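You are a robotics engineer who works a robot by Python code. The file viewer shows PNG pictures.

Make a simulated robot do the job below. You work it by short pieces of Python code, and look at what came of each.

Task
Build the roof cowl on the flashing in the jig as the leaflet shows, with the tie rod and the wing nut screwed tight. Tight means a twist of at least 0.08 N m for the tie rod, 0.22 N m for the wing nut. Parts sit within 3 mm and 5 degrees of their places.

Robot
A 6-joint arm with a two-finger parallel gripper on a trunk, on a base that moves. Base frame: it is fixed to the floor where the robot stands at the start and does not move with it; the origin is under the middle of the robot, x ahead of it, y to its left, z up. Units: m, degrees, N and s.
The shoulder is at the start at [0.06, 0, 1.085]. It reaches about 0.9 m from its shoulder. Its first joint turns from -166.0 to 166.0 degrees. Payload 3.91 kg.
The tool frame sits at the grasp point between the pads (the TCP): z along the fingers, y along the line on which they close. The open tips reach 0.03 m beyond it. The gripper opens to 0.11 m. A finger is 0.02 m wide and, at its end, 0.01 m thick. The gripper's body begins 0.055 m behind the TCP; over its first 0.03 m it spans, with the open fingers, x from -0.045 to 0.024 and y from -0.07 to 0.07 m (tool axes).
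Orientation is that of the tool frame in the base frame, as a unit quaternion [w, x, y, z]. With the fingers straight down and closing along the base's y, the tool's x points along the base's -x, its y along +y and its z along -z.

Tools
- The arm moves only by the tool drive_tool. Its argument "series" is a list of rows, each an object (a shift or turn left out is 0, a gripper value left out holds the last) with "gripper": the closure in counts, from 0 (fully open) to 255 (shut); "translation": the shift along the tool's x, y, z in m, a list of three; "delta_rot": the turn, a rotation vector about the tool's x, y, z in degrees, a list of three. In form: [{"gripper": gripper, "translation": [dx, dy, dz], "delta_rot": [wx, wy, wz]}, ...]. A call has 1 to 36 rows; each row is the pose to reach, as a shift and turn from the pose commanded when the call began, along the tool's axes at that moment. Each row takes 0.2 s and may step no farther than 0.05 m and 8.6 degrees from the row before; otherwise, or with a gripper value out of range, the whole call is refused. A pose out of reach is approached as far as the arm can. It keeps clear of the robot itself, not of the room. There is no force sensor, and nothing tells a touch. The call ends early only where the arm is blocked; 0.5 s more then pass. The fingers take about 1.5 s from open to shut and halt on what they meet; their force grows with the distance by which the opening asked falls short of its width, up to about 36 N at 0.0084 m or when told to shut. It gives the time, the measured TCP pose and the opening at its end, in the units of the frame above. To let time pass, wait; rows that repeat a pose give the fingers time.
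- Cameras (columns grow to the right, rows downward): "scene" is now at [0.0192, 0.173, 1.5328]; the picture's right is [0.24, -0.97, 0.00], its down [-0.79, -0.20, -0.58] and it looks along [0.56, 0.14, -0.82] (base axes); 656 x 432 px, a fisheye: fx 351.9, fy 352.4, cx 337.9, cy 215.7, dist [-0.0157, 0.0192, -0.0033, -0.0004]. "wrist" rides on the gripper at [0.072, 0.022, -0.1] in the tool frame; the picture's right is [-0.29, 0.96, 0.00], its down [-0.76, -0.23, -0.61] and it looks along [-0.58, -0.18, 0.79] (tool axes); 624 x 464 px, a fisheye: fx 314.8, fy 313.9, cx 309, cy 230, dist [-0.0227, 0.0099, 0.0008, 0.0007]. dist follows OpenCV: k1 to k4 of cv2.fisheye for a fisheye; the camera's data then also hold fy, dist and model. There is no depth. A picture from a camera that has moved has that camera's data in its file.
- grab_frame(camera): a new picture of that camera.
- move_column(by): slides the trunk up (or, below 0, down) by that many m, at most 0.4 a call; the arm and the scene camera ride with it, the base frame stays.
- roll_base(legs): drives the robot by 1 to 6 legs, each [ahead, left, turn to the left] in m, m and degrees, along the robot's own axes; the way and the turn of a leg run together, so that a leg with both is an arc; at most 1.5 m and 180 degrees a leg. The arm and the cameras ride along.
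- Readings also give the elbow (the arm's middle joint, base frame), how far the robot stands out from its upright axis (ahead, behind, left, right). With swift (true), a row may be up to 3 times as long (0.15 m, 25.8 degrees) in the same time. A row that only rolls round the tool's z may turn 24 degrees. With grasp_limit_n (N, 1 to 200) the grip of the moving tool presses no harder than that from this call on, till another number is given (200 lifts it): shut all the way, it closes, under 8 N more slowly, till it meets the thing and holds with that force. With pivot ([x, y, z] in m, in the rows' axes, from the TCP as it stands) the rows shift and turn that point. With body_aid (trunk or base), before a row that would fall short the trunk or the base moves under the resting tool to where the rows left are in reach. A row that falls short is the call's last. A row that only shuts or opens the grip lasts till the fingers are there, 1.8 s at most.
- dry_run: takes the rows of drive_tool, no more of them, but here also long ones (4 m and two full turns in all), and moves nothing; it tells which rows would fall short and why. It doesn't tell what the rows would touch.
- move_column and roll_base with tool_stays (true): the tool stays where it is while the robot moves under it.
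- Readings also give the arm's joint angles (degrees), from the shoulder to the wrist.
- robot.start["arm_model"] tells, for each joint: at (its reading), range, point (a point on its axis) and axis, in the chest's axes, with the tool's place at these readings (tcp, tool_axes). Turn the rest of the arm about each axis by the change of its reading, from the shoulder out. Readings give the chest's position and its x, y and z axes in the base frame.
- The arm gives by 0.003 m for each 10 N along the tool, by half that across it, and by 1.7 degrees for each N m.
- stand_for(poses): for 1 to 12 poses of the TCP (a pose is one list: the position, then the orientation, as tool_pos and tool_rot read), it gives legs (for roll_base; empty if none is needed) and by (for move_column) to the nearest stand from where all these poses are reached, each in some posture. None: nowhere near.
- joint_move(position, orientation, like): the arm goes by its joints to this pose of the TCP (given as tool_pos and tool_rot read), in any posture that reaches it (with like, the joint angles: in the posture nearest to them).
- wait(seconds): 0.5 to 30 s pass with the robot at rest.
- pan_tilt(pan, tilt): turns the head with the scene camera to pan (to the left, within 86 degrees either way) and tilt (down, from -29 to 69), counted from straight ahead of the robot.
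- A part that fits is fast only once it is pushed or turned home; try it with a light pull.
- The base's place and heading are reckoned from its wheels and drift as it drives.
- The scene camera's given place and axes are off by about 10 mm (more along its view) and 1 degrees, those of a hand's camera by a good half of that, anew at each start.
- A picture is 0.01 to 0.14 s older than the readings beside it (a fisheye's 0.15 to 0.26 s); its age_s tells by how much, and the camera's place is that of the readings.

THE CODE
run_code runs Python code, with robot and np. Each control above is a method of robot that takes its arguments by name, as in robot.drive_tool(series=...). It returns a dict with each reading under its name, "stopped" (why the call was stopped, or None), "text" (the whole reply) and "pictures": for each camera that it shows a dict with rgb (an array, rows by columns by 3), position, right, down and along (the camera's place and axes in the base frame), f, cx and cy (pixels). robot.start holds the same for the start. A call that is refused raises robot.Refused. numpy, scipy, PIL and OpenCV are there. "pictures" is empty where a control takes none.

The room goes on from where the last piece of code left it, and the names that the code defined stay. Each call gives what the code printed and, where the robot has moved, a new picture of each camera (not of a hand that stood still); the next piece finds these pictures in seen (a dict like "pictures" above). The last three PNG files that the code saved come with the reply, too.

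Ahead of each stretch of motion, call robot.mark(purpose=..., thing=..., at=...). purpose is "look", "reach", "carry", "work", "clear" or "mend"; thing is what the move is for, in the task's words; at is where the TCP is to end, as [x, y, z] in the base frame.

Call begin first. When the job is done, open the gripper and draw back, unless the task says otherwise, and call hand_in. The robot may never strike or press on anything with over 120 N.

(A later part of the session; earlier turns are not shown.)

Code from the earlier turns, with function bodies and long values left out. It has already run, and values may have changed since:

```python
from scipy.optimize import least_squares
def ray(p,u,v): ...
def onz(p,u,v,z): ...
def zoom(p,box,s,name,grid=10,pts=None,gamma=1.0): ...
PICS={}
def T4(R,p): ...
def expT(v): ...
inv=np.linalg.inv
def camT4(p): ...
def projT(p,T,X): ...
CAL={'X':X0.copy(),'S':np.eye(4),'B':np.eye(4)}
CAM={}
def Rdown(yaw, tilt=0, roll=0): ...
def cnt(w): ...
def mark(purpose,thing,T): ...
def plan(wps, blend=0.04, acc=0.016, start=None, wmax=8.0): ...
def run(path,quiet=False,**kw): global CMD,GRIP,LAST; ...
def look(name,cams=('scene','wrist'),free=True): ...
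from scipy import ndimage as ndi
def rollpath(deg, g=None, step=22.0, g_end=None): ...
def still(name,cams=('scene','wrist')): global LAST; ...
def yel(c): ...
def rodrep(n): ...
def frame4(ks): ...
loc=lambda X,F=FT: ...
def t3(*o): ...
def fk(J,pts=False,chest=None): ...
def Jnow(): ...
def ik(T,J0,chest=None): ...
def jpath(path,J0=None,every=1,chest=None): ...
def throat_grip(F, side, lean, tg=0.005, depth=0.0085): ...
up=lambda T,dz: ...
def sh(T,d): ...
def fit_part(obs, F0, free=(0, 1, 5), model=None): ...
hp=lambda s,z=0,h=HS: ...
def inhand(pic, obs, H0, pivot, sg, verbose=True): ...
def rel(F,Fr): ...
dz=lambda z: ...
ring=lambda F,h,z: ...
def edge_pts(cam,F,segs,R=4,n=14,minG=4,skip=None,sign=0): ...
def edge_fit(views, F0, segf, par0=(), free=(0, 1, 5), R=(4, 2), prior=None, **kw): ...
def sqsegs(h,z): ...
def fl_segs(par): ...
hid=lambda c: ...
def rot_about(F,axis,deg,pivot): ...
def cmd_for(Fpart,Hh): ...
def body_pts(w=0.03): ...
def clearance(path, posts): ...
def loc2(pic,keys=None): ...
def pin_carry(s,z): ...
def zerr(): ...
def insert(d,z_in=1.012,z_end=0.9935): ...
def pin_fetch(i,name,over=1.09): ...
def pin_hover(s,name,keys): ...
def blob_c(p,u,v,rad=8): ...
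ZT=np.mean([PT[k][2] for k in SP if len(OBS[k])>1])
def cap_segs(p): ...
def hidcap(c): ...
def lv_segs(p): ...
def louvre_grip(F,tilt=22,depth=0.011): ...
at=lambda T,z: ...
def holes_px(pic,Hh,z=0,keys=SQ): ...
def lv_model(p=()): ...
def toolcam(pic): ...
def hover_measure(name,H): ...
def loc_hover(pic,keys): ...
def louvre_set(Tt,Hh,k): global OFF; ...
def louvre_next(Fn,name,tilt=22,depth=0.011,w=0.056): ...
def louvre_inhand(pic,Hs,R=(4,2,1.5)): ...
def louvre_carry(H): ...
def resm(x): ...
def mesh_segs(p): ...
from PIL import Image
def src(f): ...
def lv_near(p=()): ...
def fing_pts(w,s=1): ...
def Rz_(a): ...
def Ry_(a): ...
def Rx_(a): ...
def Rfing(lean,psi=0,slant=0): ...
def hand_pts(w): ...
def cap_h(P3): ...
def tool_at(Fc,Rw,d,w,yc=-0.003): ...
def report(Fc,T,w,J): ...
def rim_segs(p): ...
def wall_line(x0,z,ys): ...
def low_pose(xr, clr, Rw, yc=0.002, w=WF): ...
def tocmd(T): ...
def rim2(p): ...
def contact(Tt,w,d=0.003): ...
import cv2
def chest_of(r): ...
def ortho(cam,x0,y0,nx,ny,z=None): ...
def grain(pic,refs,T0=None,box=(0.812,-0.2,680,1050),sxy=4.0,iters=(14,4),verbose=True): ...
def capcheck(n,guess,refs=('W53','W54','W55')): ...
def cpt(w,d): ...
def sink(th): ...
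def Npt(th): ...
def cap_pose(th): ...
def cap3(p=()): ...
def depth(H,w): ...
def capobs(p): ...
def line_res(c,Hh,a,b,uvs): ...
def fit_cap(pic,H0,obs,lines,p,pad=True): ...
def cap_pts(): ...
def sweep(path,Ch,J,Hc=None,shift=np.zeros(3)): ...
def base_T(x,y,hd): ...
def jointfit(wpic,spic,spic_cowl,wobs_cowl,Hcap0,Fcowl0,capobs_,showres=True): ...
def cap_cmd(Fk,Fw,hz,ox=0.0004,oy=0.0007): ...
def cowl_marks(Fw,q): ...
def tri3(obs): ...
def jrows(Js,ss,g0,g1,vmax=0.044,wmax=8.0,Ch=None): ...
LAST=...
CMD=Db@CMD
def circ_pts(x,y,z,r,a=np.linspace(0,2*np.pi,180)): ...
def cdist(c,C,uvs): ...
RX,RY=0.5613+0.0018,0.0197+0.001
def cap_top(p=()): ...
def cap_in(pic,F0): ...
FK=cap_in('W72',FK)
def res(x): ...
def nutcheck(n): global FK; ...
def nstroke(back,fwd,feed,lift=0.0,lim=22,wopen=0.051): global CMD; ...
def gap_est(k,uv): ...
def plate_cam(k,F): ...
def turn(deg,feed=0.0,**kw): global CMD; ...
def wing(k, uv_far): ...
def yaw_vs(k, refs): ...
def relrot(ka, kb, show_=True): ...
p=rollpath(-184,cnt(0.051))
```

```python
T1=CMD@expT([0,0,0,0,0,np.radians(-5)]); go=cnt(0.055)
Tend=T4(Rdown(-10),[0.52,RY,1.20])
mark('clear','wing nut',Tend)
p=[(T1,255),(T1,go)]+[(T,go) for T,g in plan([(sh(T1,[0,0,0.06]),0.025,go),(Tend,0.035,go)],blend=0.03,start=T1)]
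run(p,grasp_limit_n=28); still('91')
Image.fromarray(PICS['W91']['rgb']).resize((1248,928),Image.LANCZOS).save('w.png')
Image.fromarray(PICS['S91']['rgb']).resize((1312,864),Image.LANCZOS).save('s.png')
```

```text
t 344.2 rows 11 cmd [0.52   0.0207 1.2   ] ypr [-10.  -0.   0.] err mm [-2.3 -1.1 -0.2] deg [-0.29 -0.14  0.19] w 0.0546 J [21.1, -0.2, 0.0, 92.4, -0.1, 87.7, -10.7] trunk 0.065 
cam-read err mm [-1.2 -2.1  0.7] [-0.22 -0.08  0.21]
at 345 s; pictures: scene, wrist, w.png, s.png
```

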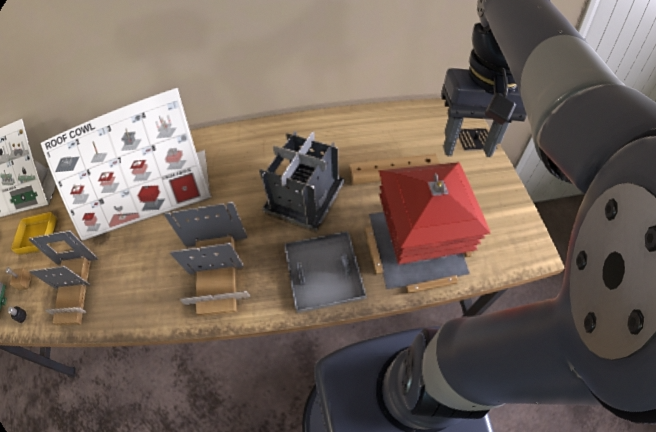

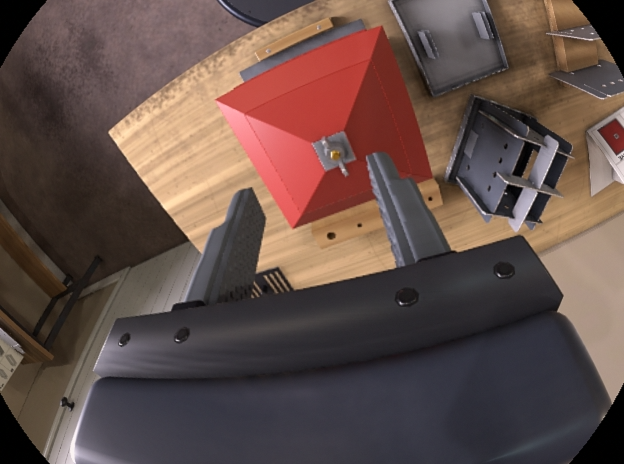

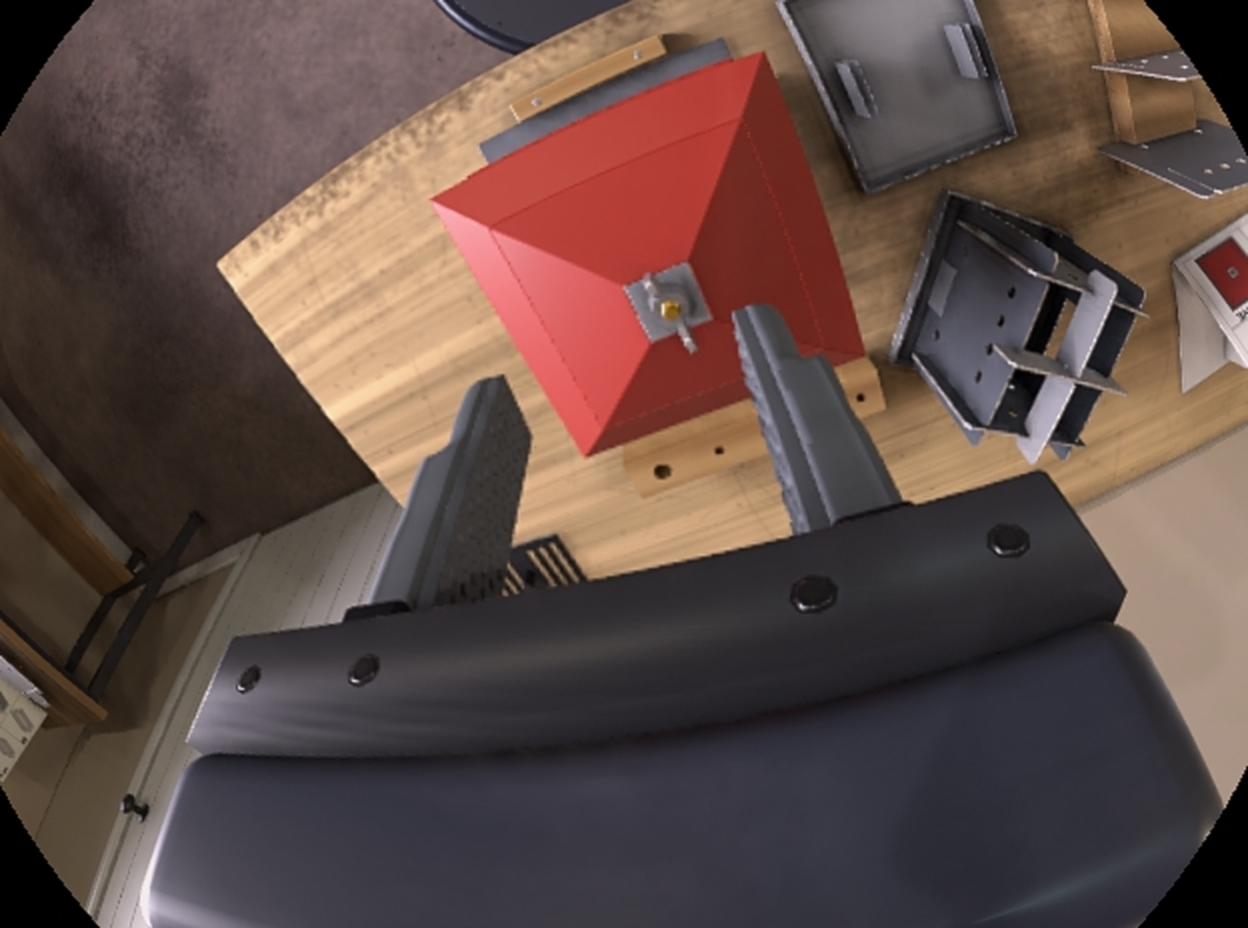

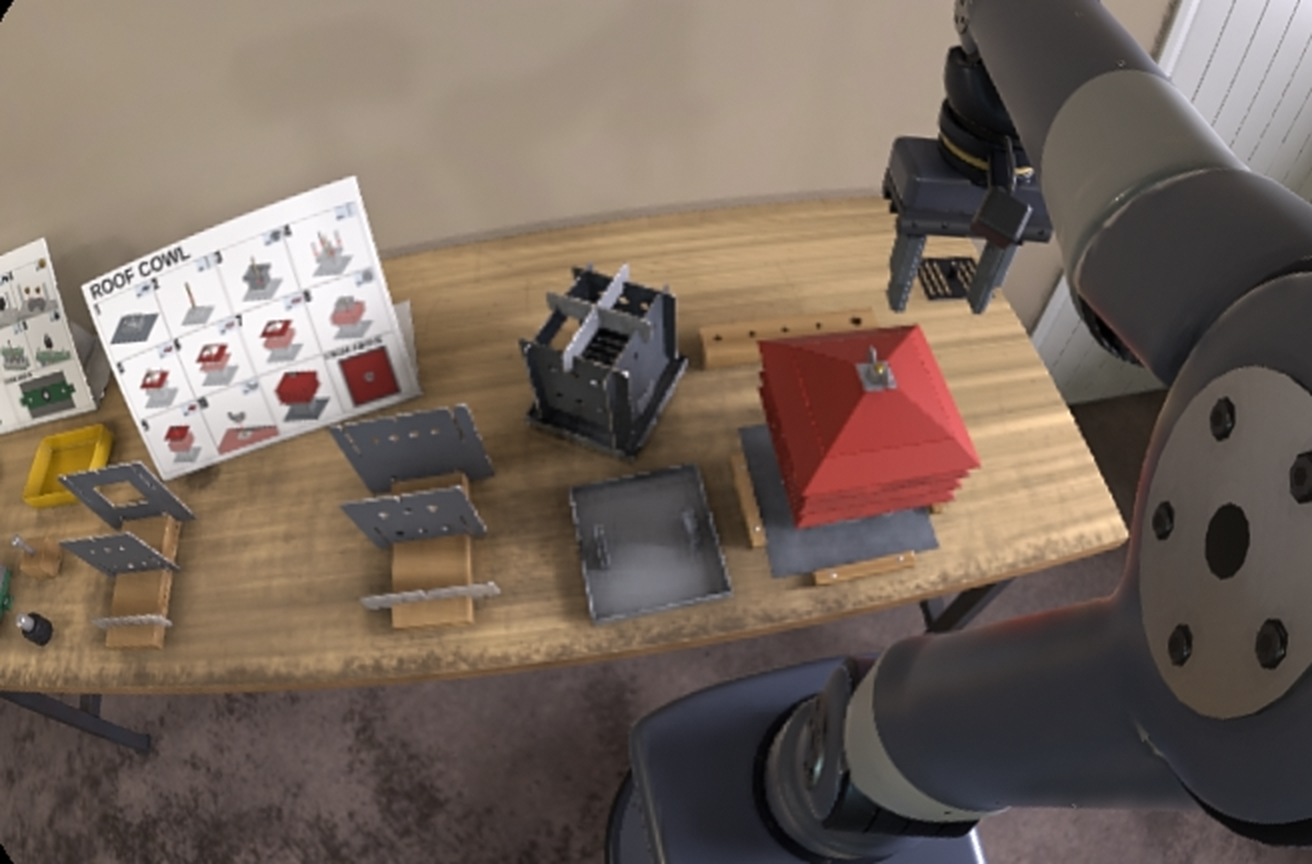

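```python
c=CAM['W91']
F,_,D=edge_fit([(c,hid('W91'))],FK,cap_top,free=(0,1,2,3,4,5),R=(4,2,1.5))
def wing_az(k,a,b,z): 
    p,q=onz(CAM[k],*a,z),onz(CAM[k],*b,z); return np.degrees(np.arctan2(*(q-p)[1::-1]))%180
print('wing heading: before last turn %.0f, under load %.0f, now %.0f'%(wing_az('W88',(279,187),(346,227),1.045),wing_az('W90',(273,190),(312,196.2),1.043),wing_az('W91',(323.3,138),(347,175),1.045)))
a=PICS['S69']['rgb'].astype(float); b=PICS['S91']['rgb'].astype(float)
box=(350,140,510,305); im=np.hstack([np.array(Image.fromarray(p['rgb'][box[1]:box[3],box[0]:box[2]]).resize((640,660),Image.BICUBIC)) for p in (PICS['S69'],PICS['S91'])]); Image.fromarray(im).save('a.png')
im=np.vstack([np.array(Image.fromarray(p['rgb'][80:345,0:520]).resize((1040,530),Image.BICUBIC)) for p in (PICS['S49'],PICS['S91'])]); Image.fromarray(im).save('b.png')
zoom(PICS['W91'],(300,120,370,190),12,'c.png',grid=10,gamma=0.7)
```

```text
edge fit [0.5627 0.0189 0.9852] rpy [-0.12  0.08 -2.49] par [] n 184 inl 153 med 0.13
wing heading: before last turn 31, under load 28, now 5
at 345 s; pictures: a.png, b.png, c.png
```

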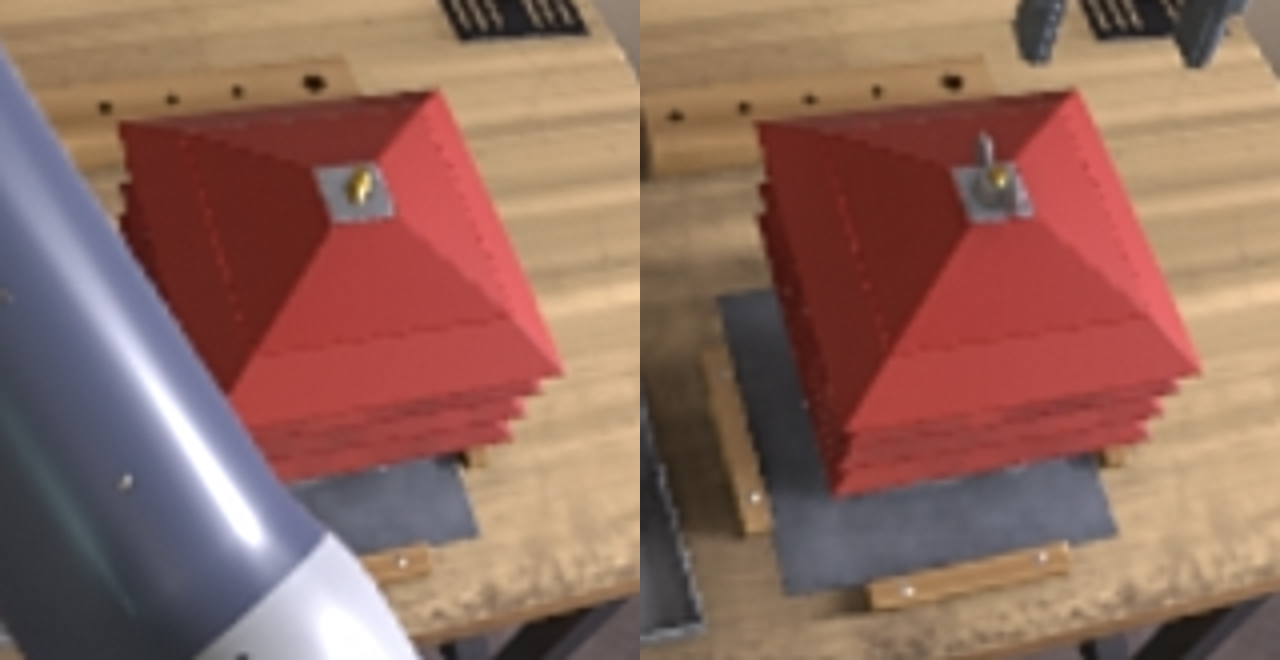

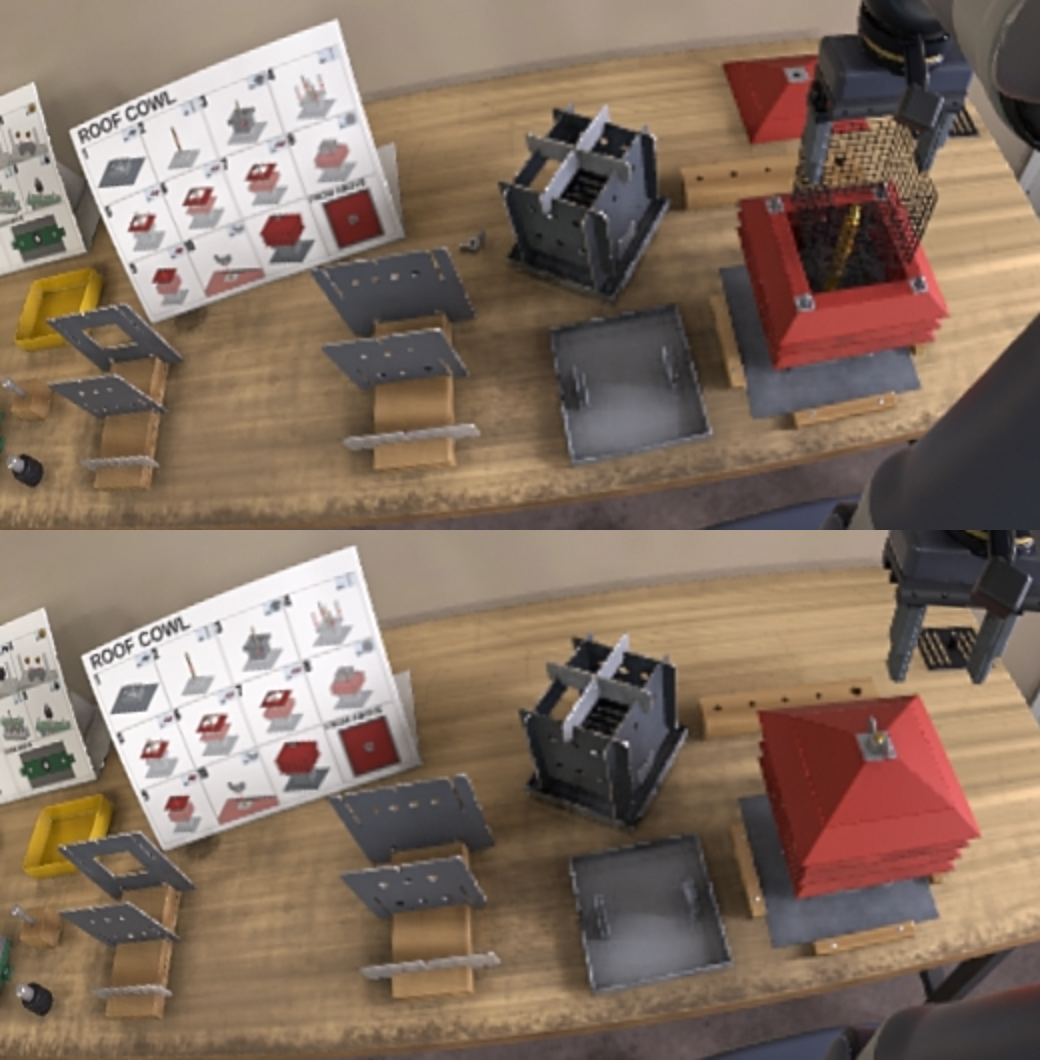

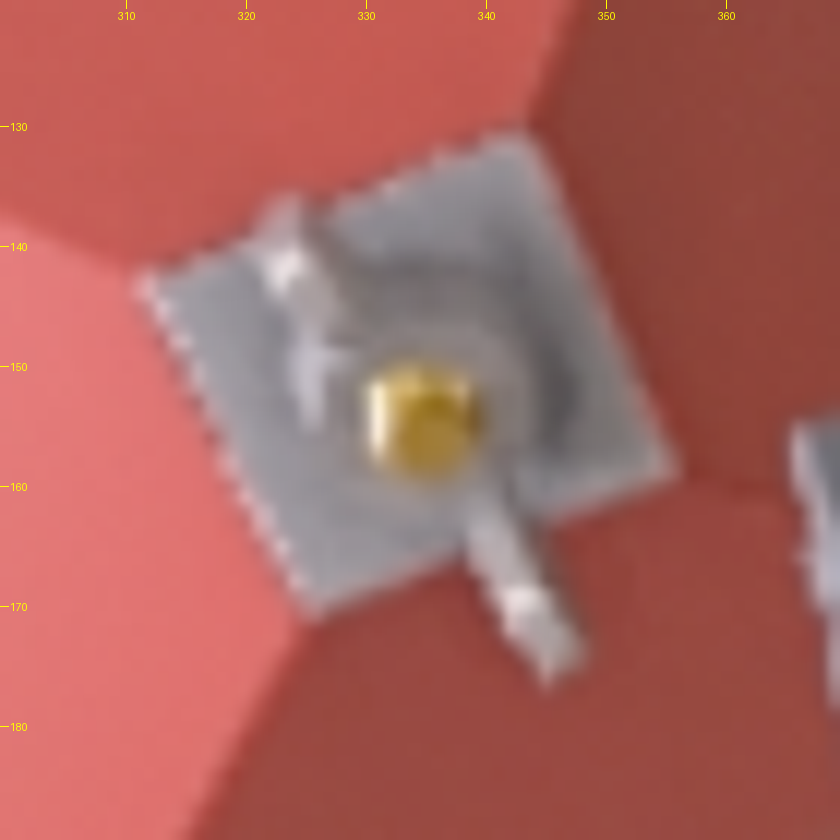

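Request:
hand_in()

```text
Handed in.
```

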